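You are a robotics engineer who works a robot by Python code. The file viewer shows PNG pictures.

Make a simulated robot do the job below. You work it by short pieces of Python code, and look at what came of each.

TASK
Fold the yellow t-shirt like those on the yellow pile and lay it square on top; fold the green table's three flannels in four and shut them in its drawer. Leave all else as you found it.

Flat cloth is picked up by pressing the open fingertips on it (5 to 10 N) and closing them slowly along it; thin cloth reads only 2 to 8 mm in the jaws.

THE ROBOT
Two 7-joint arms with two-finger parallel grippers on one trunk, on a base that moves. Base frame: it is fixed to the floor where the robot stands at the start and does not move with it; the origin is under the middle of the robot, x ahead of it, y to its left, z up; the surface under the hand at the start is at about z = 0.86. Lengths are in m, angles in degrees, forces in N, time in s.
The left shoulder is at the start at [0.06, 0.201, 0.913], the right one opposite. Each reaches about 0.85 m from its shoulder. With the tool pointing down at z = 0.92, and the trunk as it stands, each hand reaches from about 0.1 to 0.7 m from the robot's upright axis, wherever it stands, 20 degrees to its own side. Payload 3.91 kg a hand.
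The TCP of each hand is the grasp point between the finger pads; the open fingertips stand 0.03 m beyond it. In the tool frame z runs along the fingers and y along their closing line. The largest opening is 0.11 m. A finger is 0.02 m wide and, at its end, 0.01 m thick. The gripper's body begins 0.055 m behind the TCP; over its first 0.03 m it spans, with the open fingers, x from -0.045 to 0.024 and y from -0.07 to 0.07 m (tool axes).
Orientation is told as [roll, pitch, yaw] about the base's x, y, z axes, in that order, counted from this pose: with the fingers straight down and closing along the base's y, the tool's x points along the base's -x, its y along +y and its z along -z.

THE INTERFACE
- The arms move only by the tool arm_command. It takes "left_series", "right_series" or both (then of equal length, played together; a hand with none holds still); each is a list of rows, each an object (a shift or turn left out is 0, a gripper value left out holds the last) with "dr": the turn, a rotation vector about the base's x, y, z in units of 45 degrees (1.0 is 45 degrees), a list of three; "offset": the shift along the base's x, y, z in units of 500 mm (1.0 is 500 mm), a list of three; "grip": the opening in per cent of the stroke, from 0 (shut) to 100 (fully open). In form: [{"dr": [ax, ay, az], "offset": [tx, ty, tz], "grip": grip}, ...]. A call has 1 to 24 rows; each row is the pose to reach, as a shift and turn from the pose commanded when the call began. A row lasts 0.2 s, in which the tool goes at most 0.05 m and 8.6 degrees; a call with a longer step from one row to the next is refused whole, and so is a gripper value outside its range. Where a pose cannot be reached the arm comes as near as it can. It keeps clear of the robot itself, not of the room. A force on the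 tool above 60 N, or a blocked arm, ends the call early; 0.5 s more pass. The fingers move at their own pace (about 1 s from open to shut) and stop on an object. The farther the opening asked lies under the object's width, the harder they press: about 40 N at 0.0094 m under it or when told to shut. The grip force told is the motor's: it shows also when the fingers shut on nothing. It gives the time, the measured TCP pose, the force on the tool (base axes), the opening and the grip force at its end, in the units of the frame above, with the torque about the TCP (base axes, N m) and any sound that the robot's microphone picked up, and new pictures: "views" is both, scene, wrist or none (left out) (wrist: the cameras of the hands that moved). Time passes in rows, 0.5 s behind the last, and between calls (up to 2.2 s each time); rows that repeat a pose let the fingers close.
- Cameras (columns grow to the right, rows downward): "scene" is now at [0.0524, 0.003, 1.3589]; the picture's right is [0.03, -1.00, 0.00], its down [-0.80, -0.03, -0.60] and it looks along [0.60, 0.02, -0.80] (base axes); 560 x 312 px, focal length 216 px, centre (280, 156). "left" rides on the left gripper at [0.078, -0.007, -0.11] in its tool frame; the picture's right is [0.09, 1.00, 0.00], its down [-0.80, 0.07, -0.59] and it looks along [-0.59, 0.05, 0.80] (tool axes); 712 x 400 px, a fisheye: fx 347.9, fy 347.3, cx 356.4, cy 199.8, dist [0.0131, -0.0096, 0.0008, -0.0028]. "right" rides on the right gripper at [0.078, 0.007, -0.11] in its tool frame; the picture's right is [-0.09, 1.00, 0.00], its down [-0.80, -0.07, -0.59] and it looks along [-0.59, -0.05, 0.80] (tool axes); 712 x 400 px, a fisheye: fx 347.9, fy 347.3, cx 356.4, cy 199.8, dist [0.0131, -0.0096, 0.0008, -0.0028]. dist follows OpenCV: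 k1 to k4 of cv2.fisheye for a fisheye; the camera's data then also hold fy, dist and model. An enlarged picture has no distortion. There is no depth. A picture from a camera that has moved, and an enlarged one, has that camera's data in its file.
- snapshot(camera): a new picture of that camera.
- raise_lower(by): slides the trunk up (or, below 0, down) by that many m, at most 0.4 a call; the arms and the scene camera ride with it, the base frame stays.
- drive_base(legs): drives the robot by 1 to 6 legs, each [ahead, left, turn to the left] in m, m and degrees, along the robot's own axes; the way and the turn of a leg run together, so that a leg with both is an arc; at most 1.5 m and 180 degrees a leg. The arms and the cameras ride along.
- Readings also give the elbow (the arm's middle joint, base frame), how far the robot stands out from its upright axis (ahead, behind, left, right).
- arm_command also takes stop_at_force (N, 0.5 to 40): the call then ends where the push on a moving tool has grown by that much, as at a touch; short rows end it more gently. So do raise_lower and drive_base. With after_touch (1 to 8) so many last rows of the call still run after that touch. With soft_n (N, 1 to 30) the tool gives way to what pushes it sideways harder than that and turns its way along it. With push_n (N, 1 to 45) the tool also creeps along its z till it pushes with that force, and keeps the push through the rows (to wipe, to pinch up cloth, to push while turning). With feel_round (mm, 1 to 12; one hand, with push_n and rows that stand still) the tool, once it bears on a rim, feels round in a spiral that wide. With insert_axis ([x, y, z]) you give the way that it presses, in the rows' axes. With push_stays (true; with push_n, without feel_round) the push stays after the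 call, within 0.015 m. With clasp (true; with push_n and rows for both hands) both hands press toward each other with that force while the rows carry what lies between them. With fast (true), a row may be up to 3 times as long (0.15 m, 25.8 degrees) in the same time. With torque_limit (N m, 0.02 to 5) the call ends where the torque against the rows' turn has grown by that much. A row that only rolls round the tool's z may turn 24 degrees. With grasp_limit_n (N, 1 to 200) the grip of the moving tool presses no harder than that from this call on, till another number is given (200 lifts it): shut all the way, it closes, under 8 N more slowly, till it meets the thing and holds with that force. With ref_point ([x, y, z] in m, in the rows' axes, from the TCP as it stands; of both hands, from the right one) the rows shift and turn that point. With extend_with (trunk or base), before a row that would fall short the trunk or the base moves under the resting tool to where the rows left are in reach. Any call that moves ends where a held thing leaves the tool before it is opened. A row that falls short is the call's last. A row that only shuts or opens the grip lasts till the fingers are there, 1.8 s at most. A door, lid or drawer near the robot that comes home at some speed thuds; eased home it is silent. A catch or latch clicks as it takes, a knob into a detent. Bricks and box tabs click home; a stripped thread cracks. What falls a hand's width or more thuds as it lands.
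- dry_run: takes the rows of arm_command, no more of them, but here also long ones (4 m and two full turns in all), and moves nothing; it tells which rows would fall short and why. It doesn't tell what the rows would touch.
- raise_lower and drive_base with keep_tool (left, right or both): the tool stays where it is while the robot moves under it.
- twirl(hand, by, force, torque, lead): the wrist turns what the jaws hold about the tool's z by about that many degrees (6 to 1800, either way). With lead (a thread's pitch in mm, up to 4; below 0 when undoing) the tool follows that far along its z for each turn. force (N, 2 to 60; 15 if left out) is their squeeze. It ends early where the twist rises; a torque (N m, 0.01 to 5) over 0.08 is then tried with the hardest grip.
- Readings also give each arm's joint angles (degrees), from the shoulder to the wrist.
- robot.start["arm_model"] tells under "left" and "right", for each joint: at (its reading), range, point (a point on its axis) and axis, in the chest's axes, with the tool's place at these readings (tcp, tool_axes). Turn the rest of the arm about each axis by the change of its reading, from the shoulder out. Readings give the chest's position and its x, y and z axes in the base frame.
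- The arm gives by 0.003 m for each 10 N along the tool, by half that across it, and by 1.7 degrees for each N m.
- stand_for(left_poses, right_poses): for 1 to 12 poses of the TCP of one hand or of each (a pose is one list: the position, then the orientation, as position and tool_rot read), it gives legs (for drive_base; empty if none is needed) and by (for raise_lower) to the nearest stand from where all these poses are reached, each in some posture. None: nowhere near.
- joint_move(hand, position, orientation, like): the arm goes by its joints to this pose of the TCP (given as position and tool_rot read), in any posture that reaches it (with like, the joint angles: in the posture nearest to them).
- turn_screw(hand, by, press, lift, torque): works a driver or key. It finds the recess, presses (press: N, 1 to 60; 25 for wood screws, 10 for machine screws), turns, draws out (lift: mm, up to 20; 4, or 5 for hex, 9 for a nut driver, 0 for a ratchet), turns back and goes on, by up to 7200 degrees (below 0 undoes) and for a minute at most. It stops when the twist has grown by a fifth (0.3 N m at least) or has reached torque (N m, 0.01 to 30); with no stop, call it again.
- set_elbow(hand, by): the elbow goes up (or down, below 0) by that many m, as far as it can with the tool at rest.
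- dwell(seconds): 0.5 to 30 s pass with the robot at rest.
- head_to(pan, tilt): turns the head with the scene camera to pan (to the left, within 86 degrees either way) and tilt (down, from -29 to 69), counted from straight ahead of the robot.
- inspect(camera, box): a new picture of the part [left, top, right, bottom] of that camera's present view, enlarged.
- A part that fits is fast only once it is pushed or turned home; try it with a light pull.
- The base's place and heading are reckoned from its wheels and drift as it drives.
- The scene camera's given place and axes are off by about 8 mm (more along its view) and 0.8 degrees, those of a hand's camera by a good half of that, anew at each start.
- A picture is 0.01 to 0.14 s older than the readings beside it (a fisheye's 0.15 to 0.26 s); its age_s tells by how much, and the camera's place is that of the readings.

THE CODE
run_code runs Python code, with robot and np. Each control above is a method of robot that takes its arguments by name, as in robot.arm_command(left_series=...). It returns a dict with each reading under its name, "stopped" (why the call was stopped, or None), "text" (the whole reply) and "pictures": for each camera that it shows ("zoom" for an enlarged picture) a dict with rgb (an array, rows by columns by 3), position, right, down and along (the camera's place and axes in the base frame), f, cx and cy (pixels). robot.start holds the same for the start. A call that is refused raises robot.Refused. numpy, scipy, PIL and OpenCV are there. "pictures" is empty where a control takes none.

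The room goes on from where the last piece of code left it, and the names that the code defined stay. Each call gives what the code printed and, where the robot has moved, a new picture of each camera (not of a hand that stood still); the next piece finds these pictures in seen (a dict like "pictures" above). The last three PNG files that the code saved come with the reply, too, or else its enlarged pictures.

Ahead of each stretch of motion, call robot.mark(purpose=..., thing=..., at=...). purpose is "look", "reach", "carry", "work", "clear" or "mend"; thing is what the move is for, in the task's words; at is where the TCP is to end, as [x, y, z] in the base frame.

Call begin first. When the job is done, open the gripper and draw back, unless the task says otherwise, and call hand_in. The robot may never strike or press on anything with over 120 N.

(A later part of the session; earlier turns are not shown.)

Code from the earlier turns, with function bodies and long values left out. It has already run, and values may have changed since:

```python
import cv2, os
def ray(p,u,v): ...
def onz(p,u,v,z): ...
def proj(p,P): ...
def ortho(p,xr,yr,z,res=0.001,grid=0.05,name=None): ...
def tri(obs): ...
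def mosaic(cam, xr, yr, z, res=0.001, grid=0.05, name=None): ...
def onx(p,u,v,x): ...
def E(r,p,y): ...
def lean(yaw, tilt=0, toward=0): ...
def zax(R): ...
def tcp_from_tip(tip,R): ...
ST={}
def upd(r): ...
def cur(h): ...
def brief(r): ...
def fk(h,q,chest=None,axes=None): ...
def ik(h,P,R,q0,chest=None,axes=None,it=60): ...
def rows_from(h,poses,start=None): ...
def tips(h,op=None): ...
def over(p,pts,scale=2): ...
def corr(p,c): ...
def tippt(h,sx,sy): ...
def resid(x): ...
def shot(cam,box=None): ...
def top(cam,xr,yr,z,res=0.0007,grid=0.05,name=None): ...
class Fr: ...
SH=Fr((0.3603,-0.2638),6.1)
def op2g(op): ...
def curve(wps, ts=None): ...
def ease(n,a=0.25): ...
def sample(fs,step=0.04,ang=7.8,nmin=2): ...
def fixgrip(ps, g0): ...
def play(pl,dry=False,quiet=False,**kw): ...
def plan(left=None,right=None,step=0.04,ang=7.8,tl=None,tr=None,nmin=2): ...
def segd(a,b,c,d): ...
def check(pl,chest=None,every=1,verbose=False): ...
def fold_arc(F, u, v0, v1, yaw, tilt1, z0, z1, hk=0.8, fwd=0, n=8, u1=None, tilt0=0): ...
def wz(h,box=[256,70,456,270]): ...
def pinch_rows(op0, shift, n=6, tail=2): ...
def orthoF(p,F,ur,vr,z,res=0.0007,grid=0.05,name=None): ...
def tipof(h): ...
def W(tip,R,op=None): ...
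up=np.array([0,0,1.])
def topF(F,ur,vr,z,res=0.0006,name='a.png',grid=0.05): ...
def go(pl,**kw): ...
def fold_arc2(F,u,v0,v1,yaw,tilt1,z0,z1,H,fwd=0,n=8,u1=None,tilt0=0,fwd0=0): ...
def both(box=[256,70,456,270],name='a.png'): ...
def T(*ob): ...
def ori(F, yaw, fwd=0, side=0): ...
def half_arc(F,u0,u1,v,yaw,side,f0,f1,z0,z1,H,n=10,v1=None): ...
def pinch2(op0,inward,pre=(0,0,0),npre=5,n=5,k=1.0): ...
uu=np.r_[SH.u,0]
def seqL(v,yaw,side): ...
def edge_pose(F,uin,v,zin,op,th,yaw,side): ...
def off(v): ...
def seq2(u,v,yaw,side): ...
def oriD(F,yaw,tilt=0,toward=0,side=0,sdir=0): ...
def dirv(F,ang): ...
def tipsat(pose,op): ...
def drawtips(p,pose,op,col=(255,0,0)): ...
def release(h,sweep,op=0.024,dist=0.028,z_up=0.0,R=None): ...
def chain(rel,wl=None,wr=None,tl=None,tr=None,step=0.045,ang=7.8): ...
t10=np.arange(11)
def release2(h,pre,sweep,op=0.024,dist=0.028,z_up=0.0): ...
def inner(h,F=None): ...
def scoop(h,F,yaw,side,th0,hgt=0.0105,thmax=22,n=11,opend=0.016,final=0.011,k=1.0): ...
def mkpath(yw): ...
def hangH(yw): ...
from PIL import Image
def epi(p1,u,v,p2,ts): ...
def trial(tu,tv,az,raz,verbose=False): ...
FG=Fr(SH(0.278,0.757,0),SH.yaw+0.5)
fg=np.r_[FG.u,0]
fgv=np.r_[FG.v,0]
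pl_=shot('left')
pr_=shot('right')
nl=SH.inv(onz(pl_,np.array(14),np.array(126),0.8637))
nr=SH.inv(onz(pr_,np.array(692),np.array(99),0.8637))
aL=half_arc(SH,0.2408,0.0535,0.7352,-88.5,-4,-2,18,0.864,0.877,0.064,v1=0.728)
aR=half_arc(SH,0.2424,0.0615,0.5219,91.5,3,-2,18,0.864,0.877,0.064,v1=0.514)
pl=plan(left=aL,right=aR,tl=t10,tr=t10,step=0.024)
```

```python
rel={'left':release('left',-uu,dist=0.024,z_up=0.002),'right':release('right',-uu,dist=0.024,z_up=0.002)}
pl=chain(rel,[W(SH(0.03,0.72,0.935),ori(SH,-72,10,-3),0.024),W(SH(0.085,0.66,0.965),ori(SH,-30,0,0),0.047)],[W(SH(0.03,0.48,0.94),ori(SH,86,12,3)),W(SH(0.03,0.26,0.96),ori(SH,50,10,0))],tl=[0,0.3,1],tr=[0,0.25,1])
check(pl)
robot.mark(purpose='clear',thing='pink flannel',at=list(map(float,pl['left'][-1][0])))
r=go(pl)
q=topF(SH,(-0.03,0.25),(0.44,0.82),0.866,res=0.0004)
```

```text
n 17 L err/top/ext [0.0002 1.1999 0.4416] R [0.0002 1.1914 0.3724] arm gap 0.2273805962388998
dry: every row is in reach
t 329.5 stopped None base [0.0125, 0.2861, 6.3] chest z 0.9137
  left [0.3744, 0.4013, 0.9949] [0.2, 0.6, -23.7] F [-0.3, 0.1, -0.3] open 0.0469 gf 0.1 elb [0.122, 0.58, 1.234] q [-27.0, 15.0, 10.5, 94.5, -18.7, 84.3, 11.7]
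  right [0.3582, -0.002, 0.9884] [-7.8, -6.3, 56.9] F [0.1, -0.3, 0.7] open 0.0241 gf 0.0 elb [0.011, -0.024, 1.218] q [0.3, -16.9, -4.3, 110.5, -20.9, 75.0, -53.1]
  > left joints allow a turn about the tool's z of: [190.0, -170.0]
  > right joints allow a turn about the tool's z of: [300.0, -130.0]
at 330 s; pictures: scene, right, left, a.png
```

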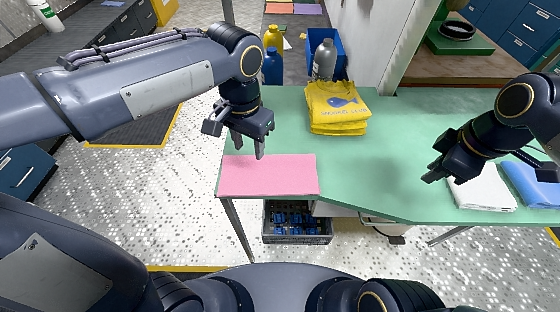

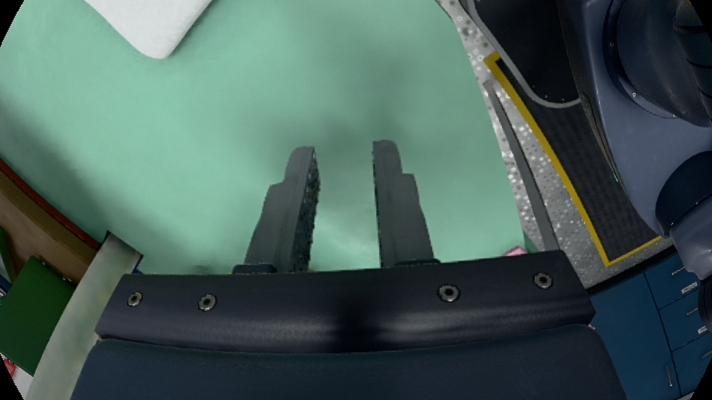

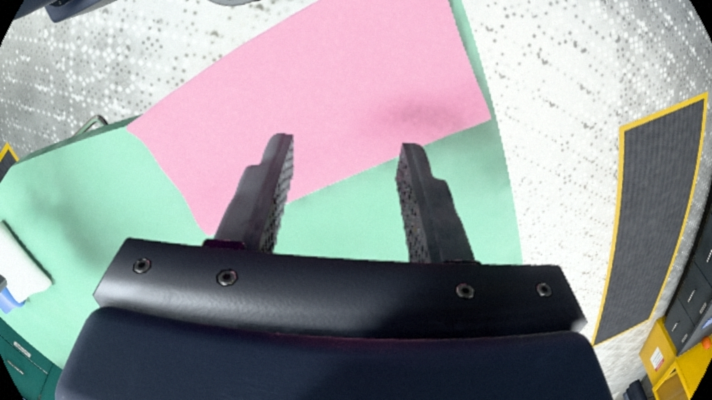

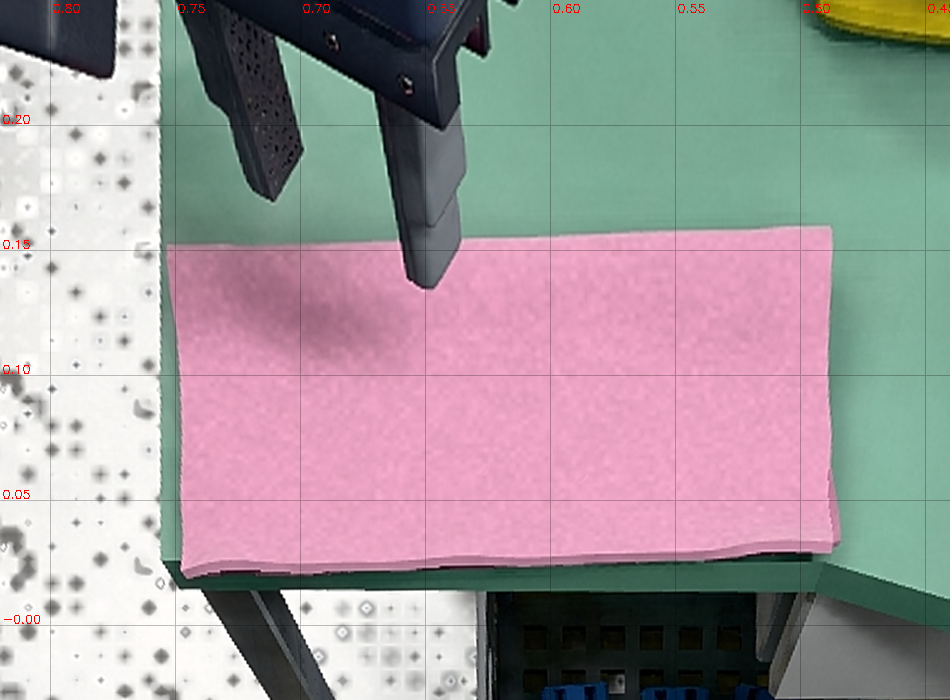

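```python
F2=Fr(SH(0.092,0.4875,0),SH.yaw+1.7+90)
g=edge_pose(F2,0.040,0,0.876,0.046,6,-90,0)
pl=plan(left=[(g[0]+[0,0.015,0.035],g[1],g[2]),g],tl=[0,0.8,1])
check(pl)
robot.mark(purpose='reach',thing='pink flannel: right end',at=list(map(float,g[0])))
r=go(pl,quiet=True)
r=upd(robot.arm_command(left_series=[{'offset':off(-0.004*up)}]*5,push_n=8))
io=inner('left',F2); print([(F2.inv(x),x[2]) for x in io], r['left_force'])
b=shot('left',[206,20,506,320]); Image.fromarray(b['rgb']).save('a.png')
if F2.inv(io[1])[0]<-0.001 and r['left_force'][2]>4:
    robot.mark(purpose='work',thing='pink flannel: pinch both layers',at=list(map(float,F2(0.037,0,0.896))))
    r=brief(robot.arm_command(left_series=scoop('left',F2,-90,0,6,hgt=0.0062,thmax=17,n=8),push_n=8))
    print([(F2.inv(x),x[2]) for x in inner('left',F2)])
    b=shot('left',[206,0,506,300]); Image.fromarray(b['rgb']).save('b.png')
```

```text
n 7 L err/top/ext [0.     1.1993 0.4897] R [0.     1.1903 0.3716] arm gap 0.23563217927993474
dry: every row is in reach
[(array([0.041 , 0.0003]), np.float64(0.8658159109820407)), (array([-0.0057,  0.0006]), np.float64(0.8609135932554672))] [-1.6, 0.0, 7.9]
t 335.1 stopped None base [0.0125, 0.2861, 6.3] chest z 0.9137
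  left [0.396, 0.2569, 0.8931] [16.8, -0.1, 7.6] F [0.4, -1.5, 6.7] open 0.0085 gf 34.6 elb [0.223, 0.43, 1.198] q [-47.6, 45.3, 3.7, 81.7, -24.8, 84.3, 61.8]
  right [0.358, -0.0031, 0.9884] [-7.7, -6.4, 56.9] F [0.2, -0.4, 0.5] open 0.0241 gf 0.0 elb [0.011, -0.024, 1.218] q [0.3, -16.9, -4.4, 110.5, -20.9, 75.0, -53.2]
  > left joints allow a turn about the tool's z of: [260.0, -170.0]
[(array([0.0392, 0.0003]), np.float64(0.8656088420825331)), (array([0.0311, 0.0003]), np.float64(0.8631520755503793))]
at 335 s; pictures: scene, left, a.png, b.png
```

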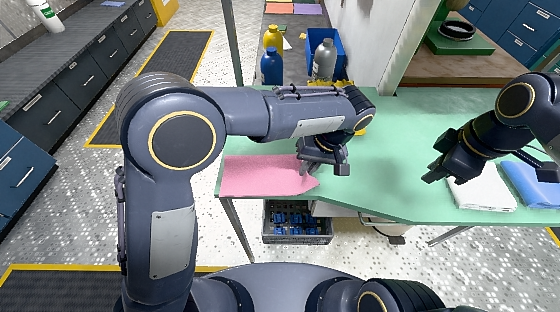

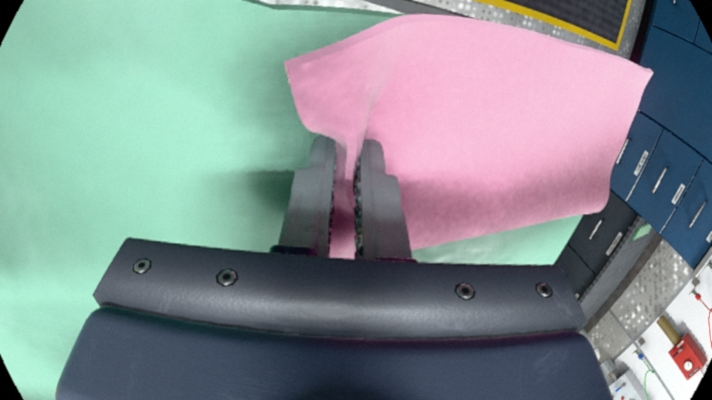

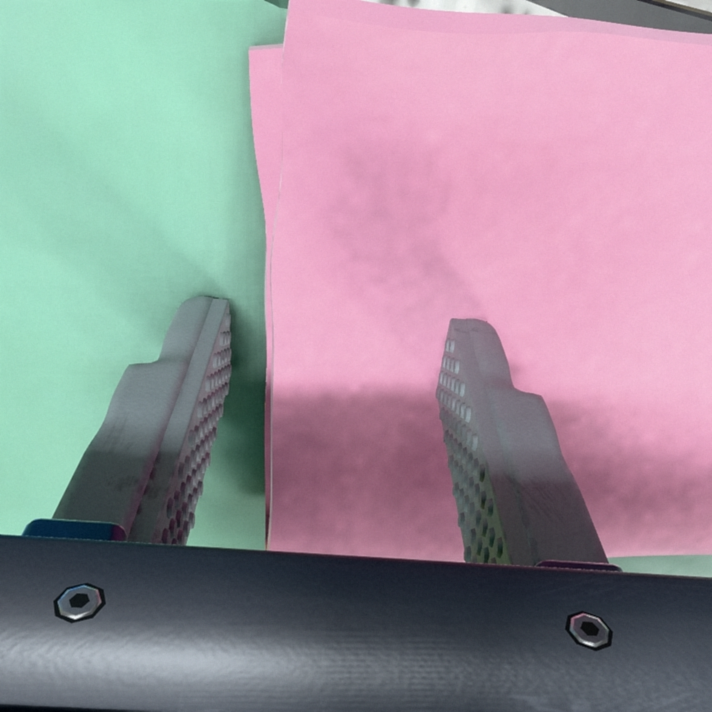

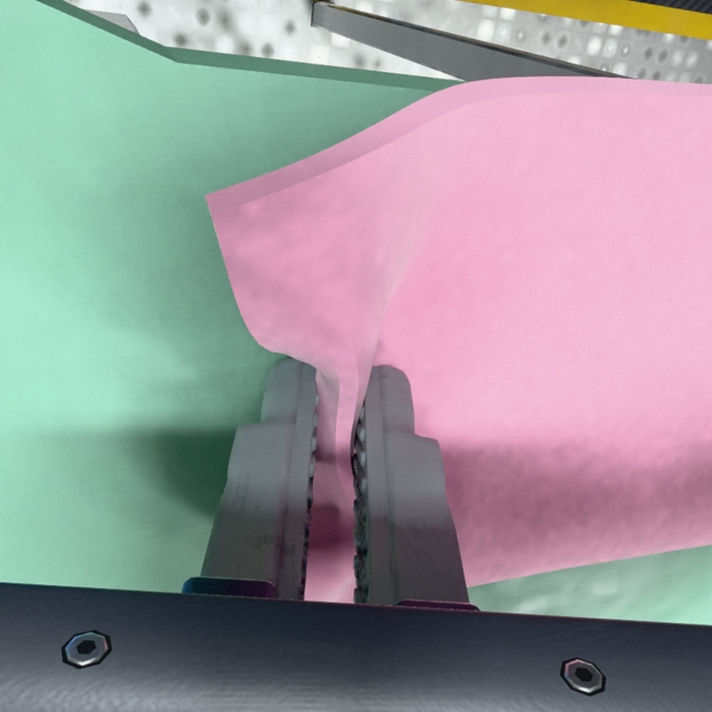

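```python
pl_=shot('left'); print(F2.inv(onz(pl_,np.array(651),np.array(70),0.869)),F2.inv(onz(pl_,np.array(605),np.array(208),0.872)))
q=topF(SH,(-0.03,0.25),(0.44,0.82),0.866,res=0.0004,name='b.png')
aL=half_arc(F2,0.0351,0.219,0.0003,-90,0,17,-28,0.866,0.884,0.068,v1=0)
pl=plan(left=aL,tl=t10,step=0.022)
check(pl)
robot.mark(purpose='work',thing='pink flannel: second fold',at=list(map(float,aL[-1][0])))
r=go(pl)
b=shot('left',[156,0,556,400]); Image.fromarray(b['rgb']).save('c.png')
q=topF(SH,(-0.03,0.25),(0.50,0.82),0.866,res=0.0004)
```

```text
[0.2581 0.0685] [ 0.2768 -0.0598]
n 16 L err/top/ext [0.0002 1.1769 0.4913] R [0.     1.1903 0.3719] arm gap 0.21678358245746546
dry: every row is in reach
t 339.1 stopped None base [0.0125, 0.2861, 6.3] chest z 0.9137
  left [0.3683, 0.4631, 0.9082] [-28.0, 0.1, 7.7] F [0.2, -0.2, 1.3] open 0.0071 gf 28.7 elb [0.082, 0.61, 1.231] q [-9.0, 7.0, -2.9, 114.0, 9.7, 57.9, 2.4]
  right [0.3577, -0.0023, 0.9887] [-7.8, -6.4, 56.9] F [0.4, -0.2, 0.5] open 0.0241 gf 0.0 elb [0.011, -0.024, 1.218] q [0.3, -16.9, -4.4, 110.5, -20.9, 75.0, -53.2]
  > left joints allow a turn about the tool's z of: [180.0, -170.0]
at 339 s; pictures: scene, left, b.png, c.png, a.png
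```

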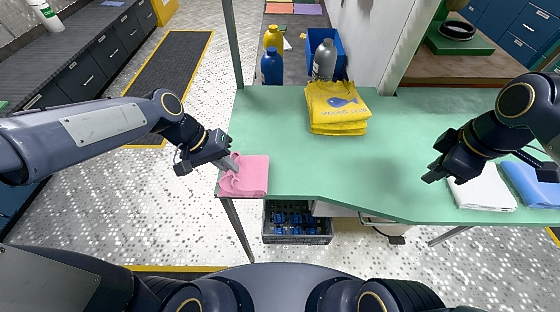

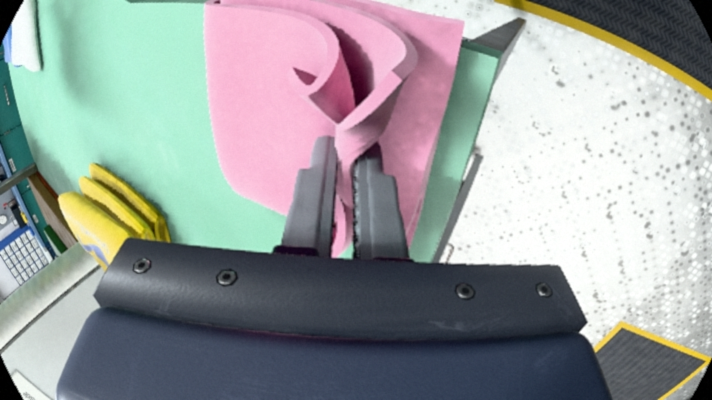

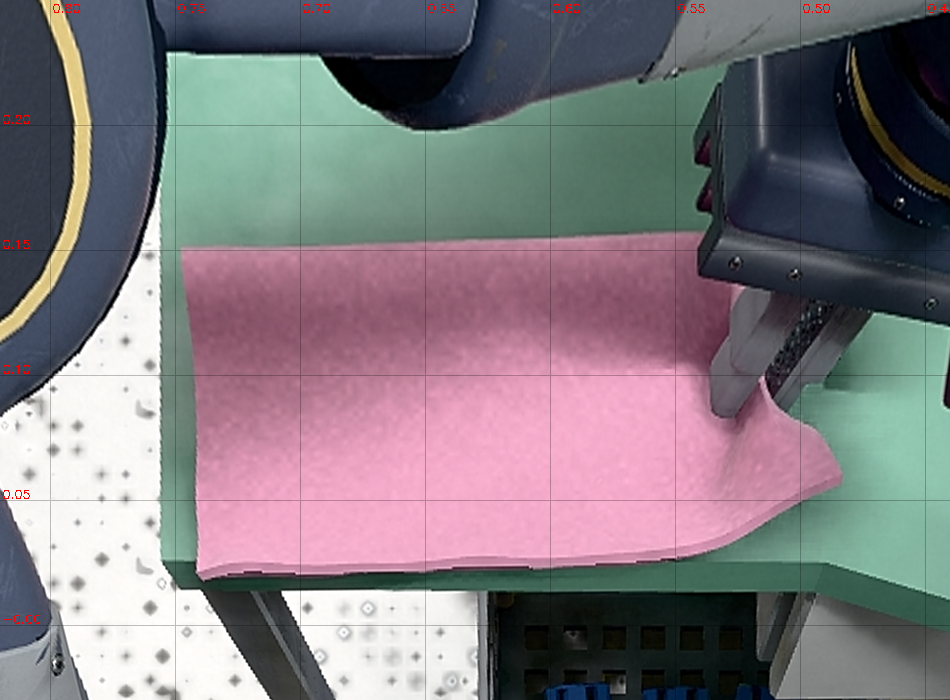

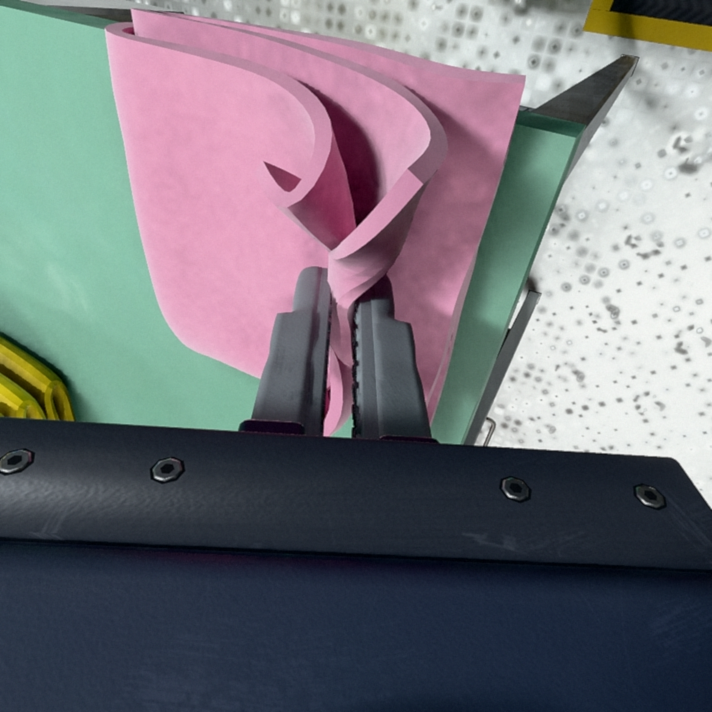

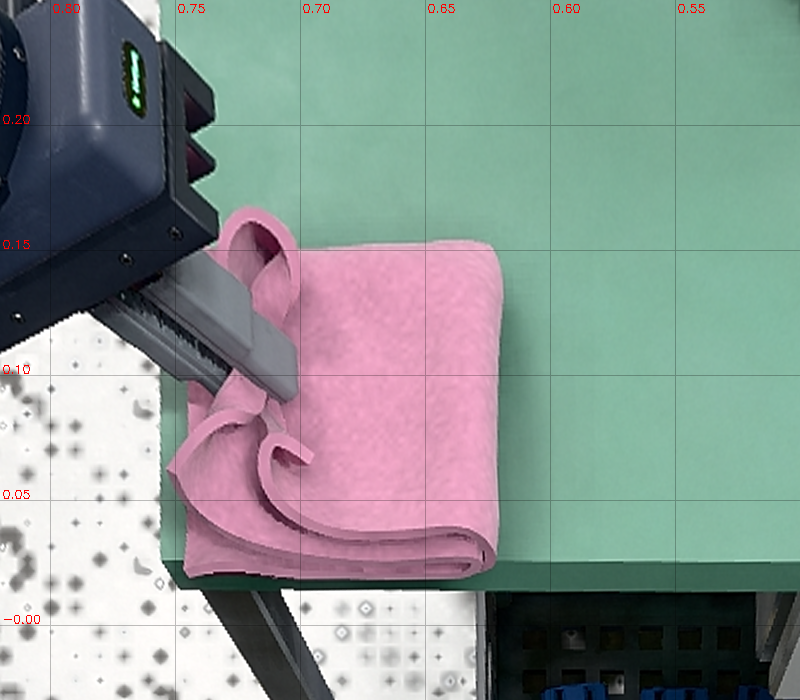

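```python
f2=np.r_[F2.u,0]
rel={'left':release('left',f2,op=0.028,dist=0.03,z_up=0.002)}
pl=chain(rel,[W(F2(0.258,0,0.935),ori(F2,-90,-18,0)),W(SH(0.09,0.76,0.965),ori(SH,-5,0,0))],None,tl=[0,0.55,1])
check(pl)
robot.mark(purpose='clear',thing='pink flannel',at=list(map(float,pl['left'][-1][0])))
r=go(pl)
q=topF(SH,(-0.03,0.25),(0.50,0.82),0.87,res=0.0004)
c=shot('scene',[250,180,450,270]); Image.fromarray(c['rgb']).resize((1120,624),Image.LANCZOS).save('c.png')
```

```text
n 13 L err/top/ext [0.0002 1.2    0.4269] R [0.     1.1905 0.3716] arm gap 0.4027593058761428
dry: every row is in reach
t 342.3 stopped None base [0.0125, 0.2861, 6.3] chest z 0.9137
  left [0.3697, 0.5004, 0.9955] [0.4, -0.1, 1.3] F [0.2, 0.3, 0.1] open 0.0279 gf 0.0 elb [0.076, 0.604, 1.234] q [-18.8, 6.3, 3.9, 98.1, -19.4, 84.0, 21.1]
  right [0.3577, -0.0022, 0.9888] [-7.8, -6.4, 56.9] F [0.3, -0.2, 0.7] open 0.0241 gf 0.1 elb [0.011, -0.024, 1.218] q [0.3, -16.9, -4.4, 110.5, -20.9, 75.0, -53.2]
  > left joints allow a turn about the tool's z of: [190.0, -150.0]
at 342 s; pictures: scene, left, a.png, c.png
```

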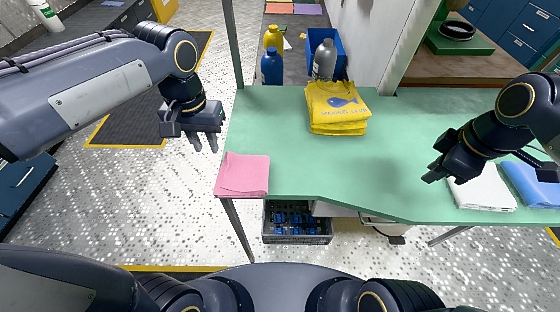

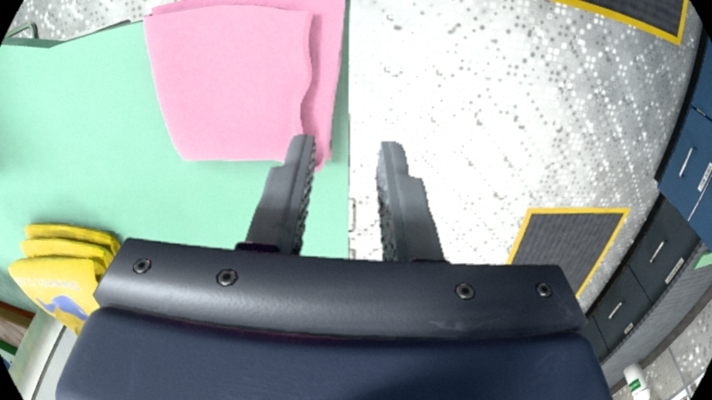

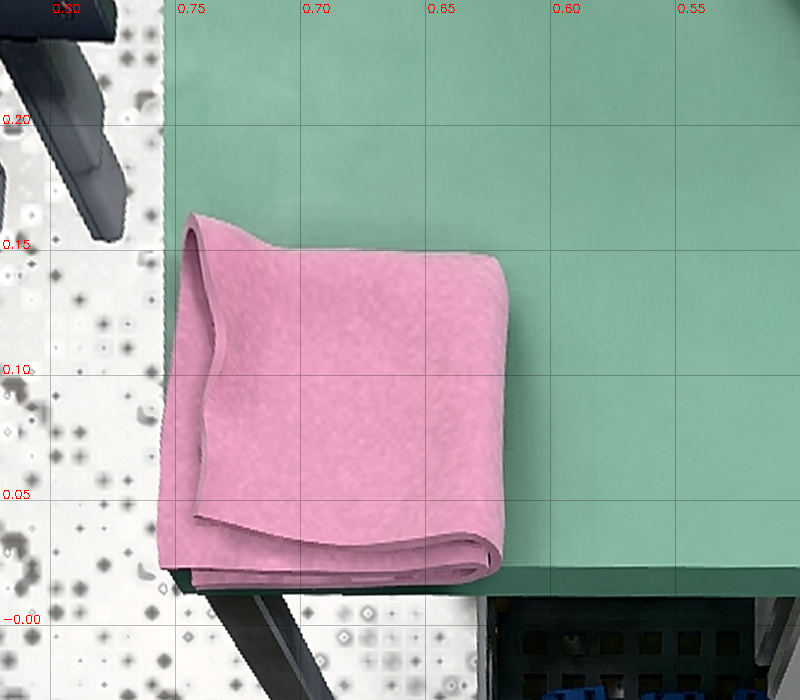

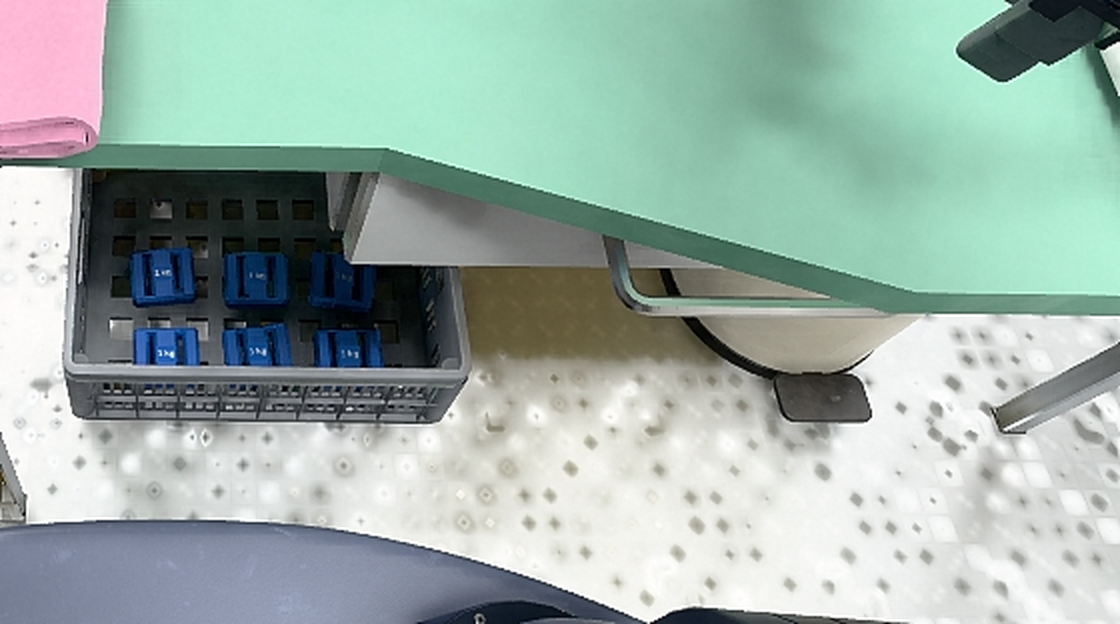

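```python
cD0=c; sD0=shot('scene')
robot.mark(purpose='look',thing='floor behind, before backing to the drawer',at=[float(x) for x in cur('right')[0]])
r=upd(robot.head_to(pan=-86,tilt=66))
p=shot('scene'); im=np.ascontiguousarray(p['rgb'].copy()); im=cv2.resize(im,(1120,624))
for ctr in [(-0.58,0.31)]:
    C=np.array([SH(ctr[0]+0.33*np.cos(a_),ctr[1]+0.33*np.sin(a_),0) for a_ in np.linspace(0,6.283,40)])
    cv2.polylines(im,[(proj(p,C)*2).round().astype(np.int32).reshape(-1,1,2)],True,(255,0,0),1)
Image.fromarray(im).save('a.png')
```

```text
at 344 s; pictures: scene, a.png
```

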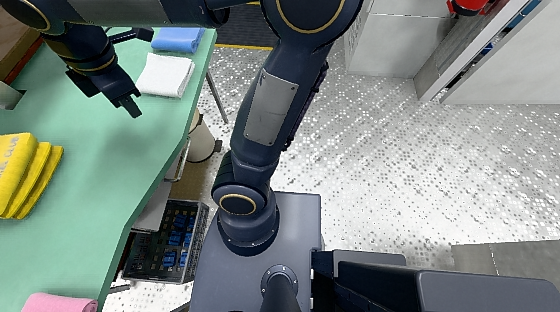

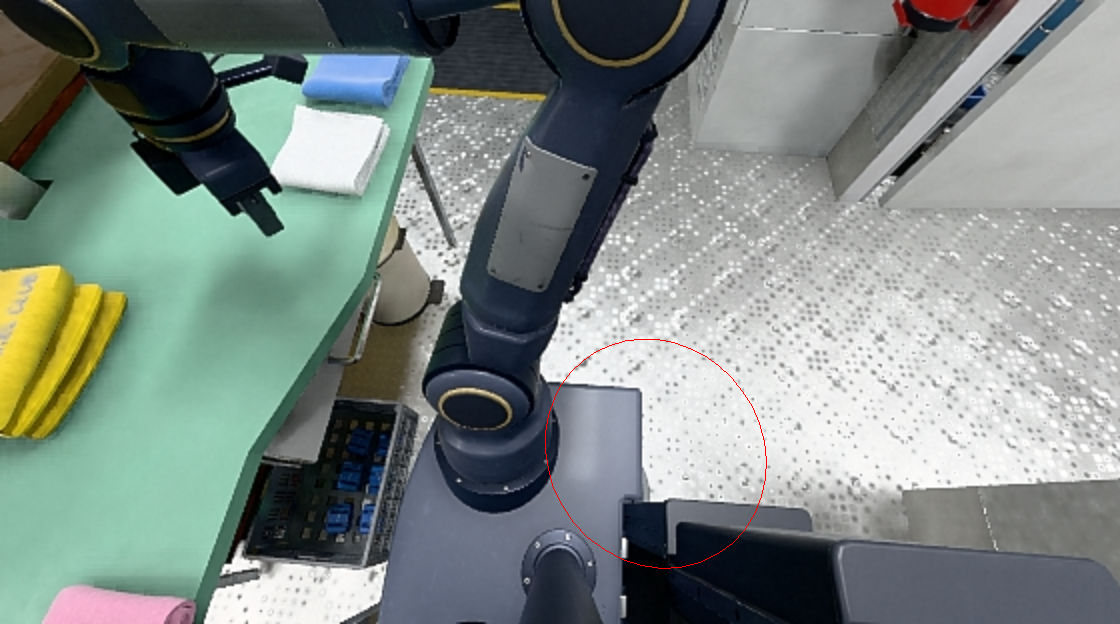

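```python
print(SH.inv(onz(p,np.array(903/2),np.array(490/2),0.0)))
cD1=shot('scene',[120,120,210,245]); Image.fromarray(cD1['rgb']).resize((1120,624),Image.LANCZOS).save('b.png')
r=upd(robot.head_to(pan=0,tilt=48))
robot.mark(purpose='reach',thing='drawer',at=[float(x) for x in SH(-0.03,0.32,0.77)])
r=brief(robot.drive_base(legs=[[-0.275,-0.27,0.0]]))
print(SH.inv(ST['robot x, y, heading'][:2]))
cD2=shot('scene',[210,135,350,213]); Image.fromarray(cD2['rgb']).resize((1120,624),Image.LANCZOS).save('c.png')
p=shot('scene'); Image.fromarray(p['rgb']).resize((1120,624),Image.LANCZOS).save('a.png')
```

```text
[-1.2931  0.3894]
t 348.8 stopped None base [-0.2337, -0.0023, 6.2] chest z 0.9137
  left [0.1219, 0.2047, 0.9946] [0.4, -0.1, 1.2] F [-0.4, -0.2, -0.1] open 0.0279 gf 0.1 elb [-0.171, 0.309, 1.234] q [-18.8, 6.2, 3.8, 98.3, -19.4, 83.9, 21.1]
  right [0.1091, -0.2979, 0.9887] [-7.8, -6.4, 56.7] F [-0.3, -0.2, 0.5] open 0.0241 gf 0.0 elb [-0.238, -0.319, 1.218] q [0.3, -16.9, -4.4, 110.5, -20.9, 75.0, -53.2]
[-0.5628  0.3231]
at 349 s; pictures: scene, right, left, b.png, c.png, a.png
```

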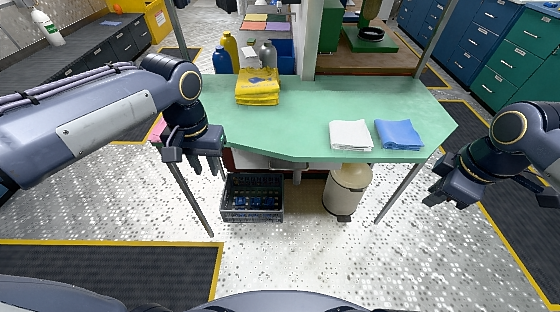

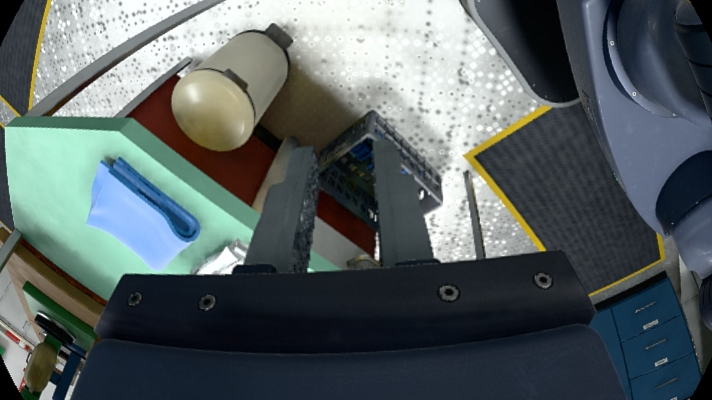

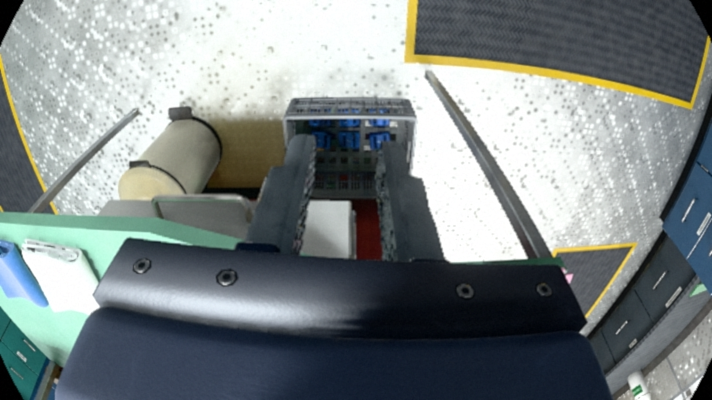

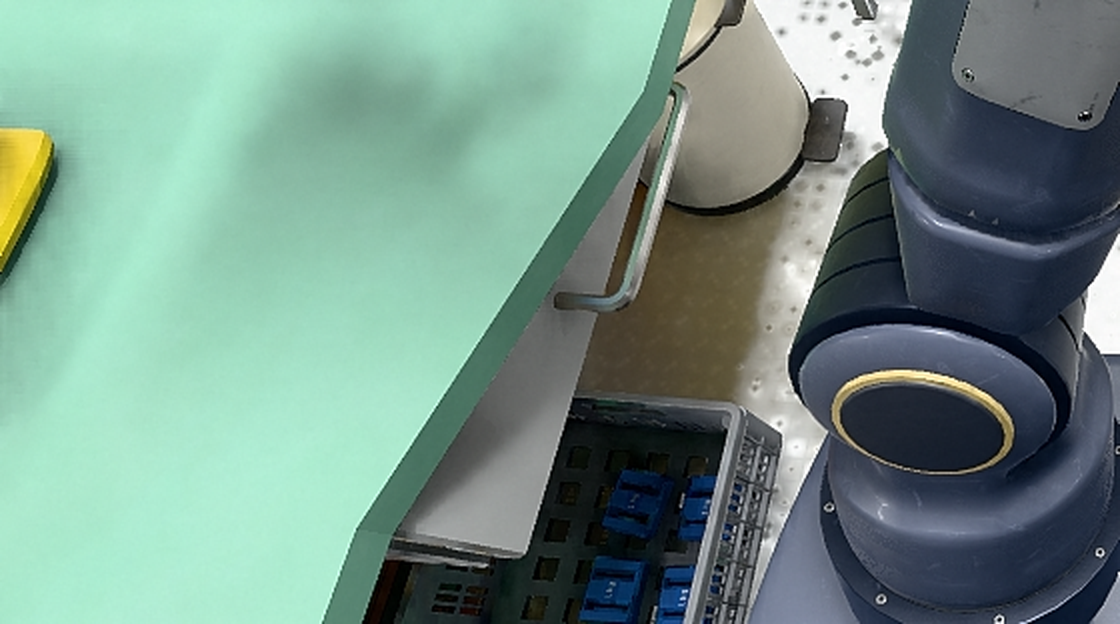

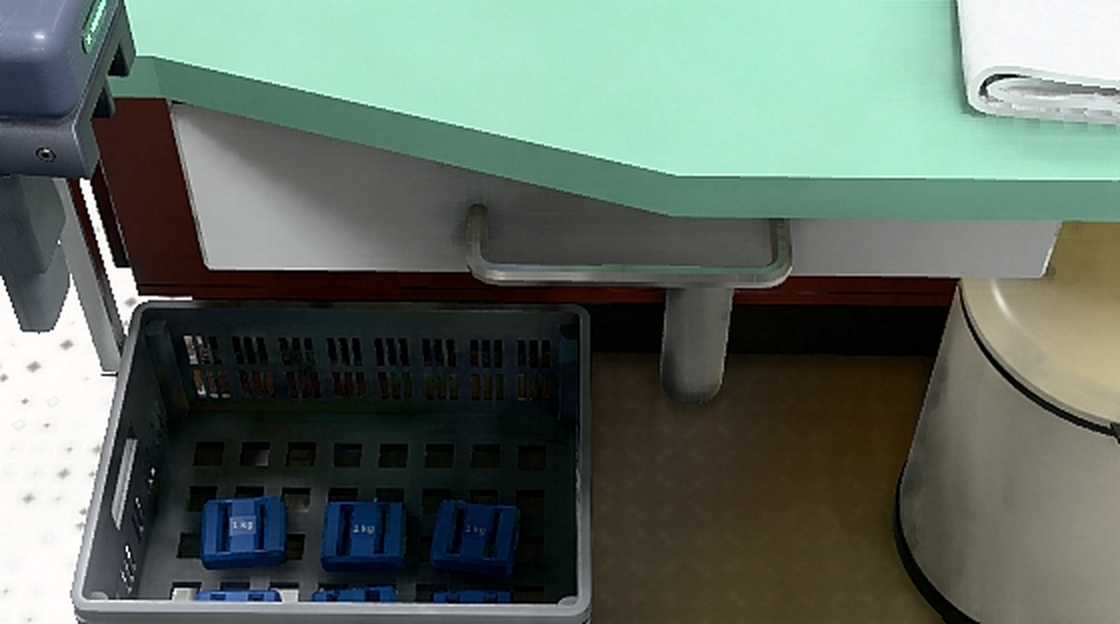

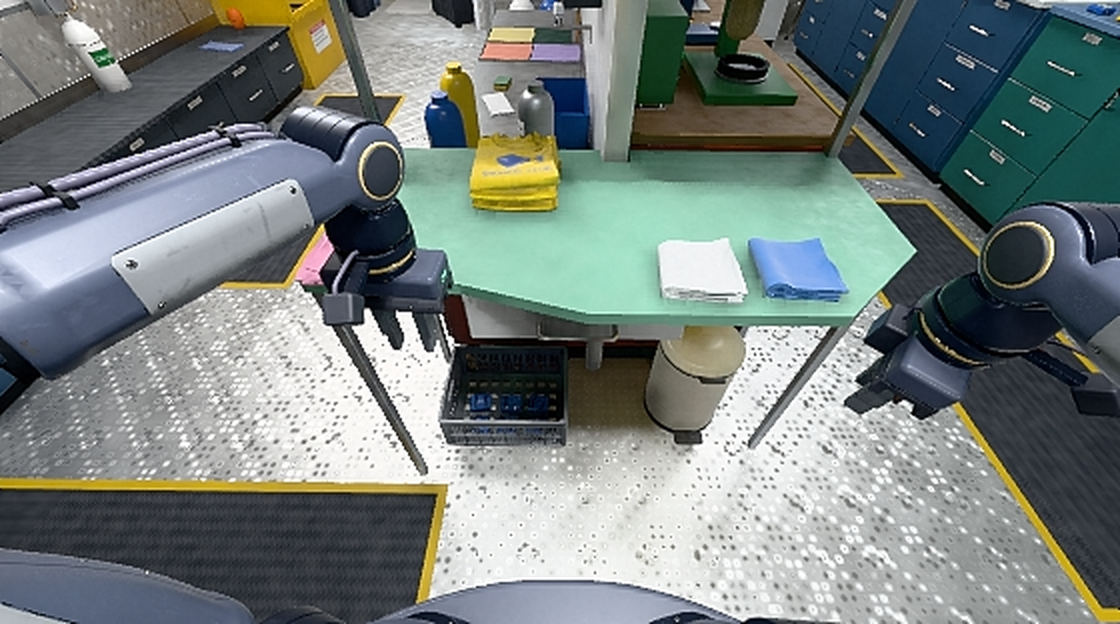

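```python
a=shot('left',[90,150,270,260]); Image.fromarray(a['rgb']).resize((1068,1068),Image.LANCZOS).save('a.png')
b=shot('left',[280,150,400,270]); Image.fromarray(b['rgb']).save('b.png')
print('left post base',end=' '); T((cD2,477/2,209/2),(cD1,558/2,300/2))
print('left bend',end=' '); T((cD2,482/2,272/2),(cD1,622/2,300/2),(cD0,636/2,303/2))
print('right bend',end=' '); T((cD2,778/2,275/2),(cD1,682/2,92/2))
print('front bottom-left',end=' '); T((cD2,207/2,268/2),(cD1,526/2,556/2),(cD0,352/2,263/2))
print('table kink',[SH.inv(onz(cD2,np.array(x/2),np.array(y/2),0.861)) for x,y in((155,57),(673,175),(1100,179))])
```

```text
left post base [0.0208 0.3587] 0.7716 [array([ 0.7, -1. ]), array([0.7, 0.7])]
left bend [-0.0093  0.3542] 0.7645 [array([ 2.2, -2.1]), array([-0.6,  1. ]), array([-0.6,  2.3])]
right bend [-0.0126  0.2228] 0.7676 [array([ 1.1, -1.8]), array([1. , 1.2])]
front bottom-left [0.0256 0.4887] 0.7227 [array([ 2.4, -1.7]), array([-1.9,  0.5]), array([-1.3,  3.2])]
table kink [array([0.0252, 0.4924]), array([-0.04  ,  0.2765]), array([-0.0405,  0.1076])]
at 349 s; pictures: a.png, b.png
```

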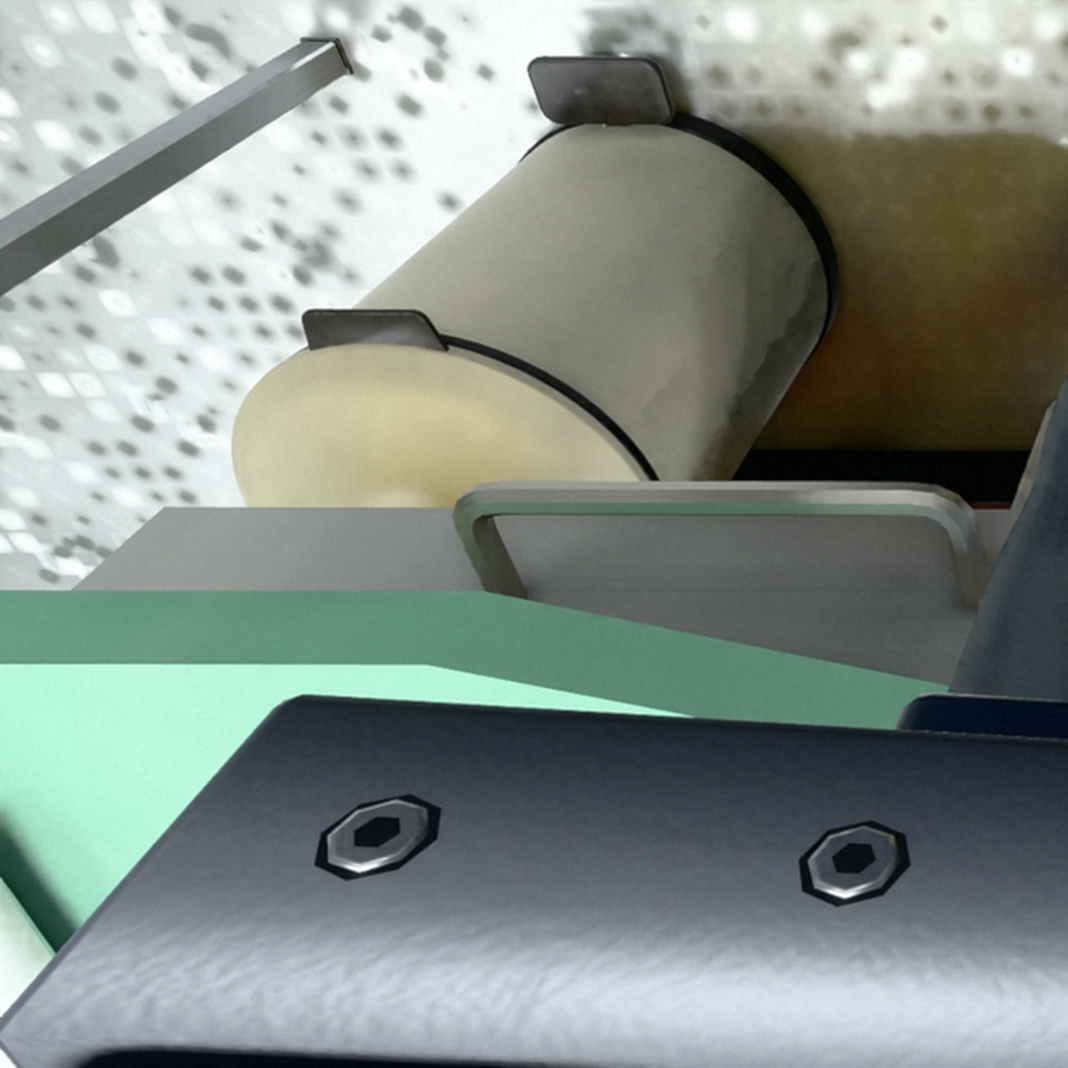

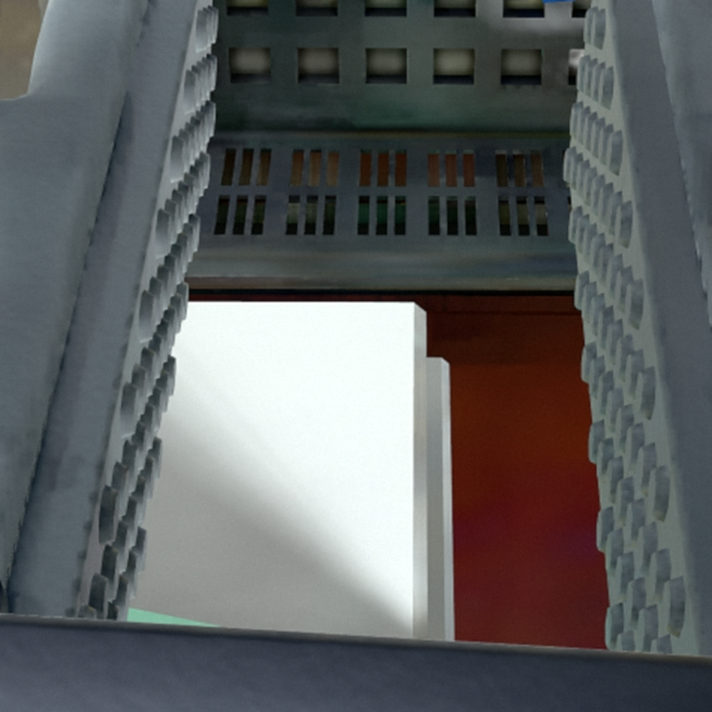

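```python
k=1/1.5
print('left post base',end=' '); T((cD2,477/2,209/2),(a,972*k,598*k))
print('left bend',end=' '); HL=T((cD2,483/2,270/2),(a,950*k,507*k))
print('right bend',end=' '); HR=T((cD2,777/2,273/2),(a,474*k,503*k))
print('front bottom-left',end=' '); T((cD2,207/2,268/2),(b,414,303))
print('front bottom-right',end=' '); T((cD2,1046/2,276/2),(a,163*k,508*k))
print('table kink top',end=' '); T((cD2,673/2,175/2),(a,430*k,665*k))
print('table kink bottom',end=' '); T((cD2,672/2,216/2),(a,482*k,591*k))
# bar centre line
for X in [(cD2,630/2,275/2)]:
    d=ray(cD2,np.array(X[1]),np.array(X[2])); o=np.array(cD2['position'])
    for t_ in np.arange(0.74,0.80,0.01):
        P=o+d*t_; print(SH.inv(P),round(P[2],4),proj(a,P)*1.5)
```

```text
left post base [0.0207 0.3595] 0.7679 [array([-0. ,  1.7]), array([-0.2,  3.7])]
left bend [-0.007  0.356] 0.7589 [array([-0. ,  0.9]), array([-0.2,  1.8])]
right bend [-0.0111  0.2237] 0.7632 [array([-0.,  1.]), array([-0.2,  2.1])]
front bottom-left [0.0187 0.4895] 0.7269 [array([-0.2,  1.1]), array([-0.9,  4.6])]
front bottom-right [0.0262 0.0862] 0.7164 [array([-0. ,  1.1]), array([-0.1,  2.2])]
table kink top [-0.0417  0.2766] 0.8624 [array([0.1, 0.4]), array([0., 1.])]
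table kink bottom [-0.0422  0.2758] 0.8382 [array([0. , 0.5]), array([-0. ,  1.3])]
[-0.0344  0.291 ] 0.7911 [645.6372 499.1223]
[-0.0281  0.2906] 0.7834 [663.906  500.8242]
[-0.0218  0.2902] 0.7756 [681.2787 502.4426]
[-0.0155  0.2899] 0.7678 [697.8197 503.9835]
[-0.0092  0.2895] 0.7601 [713.5873 505.4524]
[-0.0029  0.2891] 0.7523 [728.6345 506.8541]
[0.0034 0.2887] 0.7445 [743.0097 508.1933]
at 349 s; pictures: none, as the robot has not moved
```

```python
HB=SH(-0.012,0.289,0.765)
def hpose(d,th,back=0.0,op=None,HB_=None):
    R=ori(SH,90,th,0); P=(HB if HB_ is None else HB_)-uu*d
    return W(P+zax(R)*(0.018-back),R,op)
pre=hpose(0,78,0.07,0.04); gr=hpose(0,78,0,0.04)
pl=plan(right=[W(SH(-0.14,0.22,0.82),ori(SH,80,60,0),0.04),pre],tr=[0,0.7,1])
pi_=sample({'right':curve([pre,gr])},step=0.02)
for thend in(30,22):
    pull=[hpose(0.04,75),hpose(0.10,60),hpose(0.17,42),hpose(0.245,thend)]
    pp=sample({'right':curve([gr]+pull)},step=0.02,ang=5)
    full={'right':pl['right']+pi_['right']+pp['right']}
    check(full,verbose=True,every=5); t=play(full,dry=True)
```

```text
0 [0.    0.    0.427 0.    0.    0.362 0.403] [-19.   7.   4.  98. -19.  84.  21.] [ -0. -17.  -3. 113. -21.  73. -52.]
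5 [0.    0.    0.427 0.    0.    0.215 0.37 ] [-19.   7.   4.  98. -19.  84.  21.] [  0.  -9.  23. 142. -66.  32.   3.]
10 [0.    0.    0.427 0.    0.    0.233 0.312] [-19.   7.   4.  98. -19.  84.  21.] [ -21.   49.   14.  138. -141.   83.   69.]
15 [0.    0.    0.427 0.    0.    0.306 0.289] [-19.   7.   4.  98. -19.  84.  21.] [ -21.   61.    7.  124. -150.   86.   67.]
20 [0.    0.    0.427 0.    0.    0.331 0.291] [-19.   7.   4.  98. -19.  84.  21.] [ -20.   62.    6.  119. -152.   81.   65.]
25 [0.    0.    0.427 0.    0.    0.274 0.288] [-19.   7.   4.  98. -19.  84.  21.] [ -22.   54.   13.  130. -138.   74.   61.]
30 [0.    0.    0.427 0.    0.    0.248 0.282] [-19.   7.   4.  98. -19.  84.  21.] [ -22.   43.   22.  135. -115.   59.   49.]
35 [0.    0.    0.427 0.    0.    0.224 0.274] [-19.   7.   4.  98. -19.  84.  21.] [-25.  36.  29. 140. -92.  52.  41.]
n 37 L err/top/ext [0.     0.     0.4265] R [0.0001 0.     0.3618] arm gap 0.2741743294914923
dry: every row is in reach
0 [0.    0.    0.427 0.    0.    0.362 0.403] [-19.   7.   4.  98. -19.  84.  21.] [ -0. -17.  -3. 113. -21.  73. -52.]
5 [0.    0.    0.427 0.    0.    0.215 0.37 ] [-19.   7.   4.  98. -19.  84.  21.] [  0.  -9.  23. 142. -66.  32.   3.]
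10 [0.    0.    0.427 0.    0.    0.233 0.312] [-19.   7.   4.  98. -19.  84.  21.] [ -21.   49.   14.  138. -141.   83.   69.]
15 [0.    0.    0.427 0.    0.    0.306 0.289] [-19.   7.   4.  98. -19.  84.  21.] [ -21.   61.    7.  124. -150.   86.   67.]
20 [0.    0.    0.427 0.    0.    0.326 0.291] [-19.   7.   4.  98. -19.  84.  21.] [ -20.   62.    6.  120. -152.   82.   65.]
25 [0.    0.    0.427 0.    0.    0.262 0.287] [-19.   7.   4.  98. -19.  84.  21.] [ -22.   50.   17.  133. -131.   69.   58.]
30 [0.    0.    0.427 0.    0.    0.242 0.276] [-19.   7.   4.  98. -19.  84.  21.] [-22.  37.  26. 137. -97.  51.  38.]
n 35 L err/top/ext [0.     0.     0.4265] R [0.0001 0.     0.3618] arm gap 0.27578159742094865
dry: every row is in reach
at 349 s; pictures: scene
```

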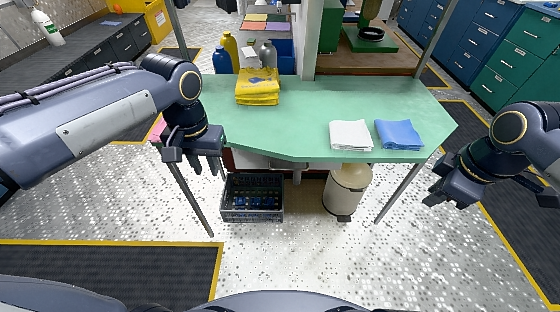

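```python
robot.mark(purpose='reach',thing='drawer handle',at=list(map(float,gr[0])))
r=go(pl)
b=shot('right',[176,0,536,300]); Image.fromarray(b['rgb']).save('b.png')
cD3=shot('scene',[240,135,340,191]); Image.fromarray(cD3['rgb']).resize((1120,624),Image.LANCZOS).save('c.png')
```

```text
dry: every row is in reach
t 352.7 stopped None base [-0.2337, -0.0022, 6.2] chest z 0.9139
  left [0.1218, 0.2051, 0.9947] [0.3, -0.1, 1.1] F [-0.1, 0.0, -0.1] open 0.0279 gf 0.2 elb [-0.172, 0.309, 1.234] q [-18.8, 6.1, 3.9, 98.4, -19.4, 83.9, 21.2]
  right [0.2375, 0.0125, 0.7818] [-77.9, -0.1, 96.0] F [-0.5, 0.4, 0.1] open 0.0374 gf 0.0 elb [0.137, -0.153, 1.083] q [-13.8, 62.9, 17.9, 128.8, -151.7, 95.4, 60.4]
  > right joints allow a turn about the tool's z of: [130.0, -280.0]
at 353 s; pictures: scene, right, b.png, c.png
```

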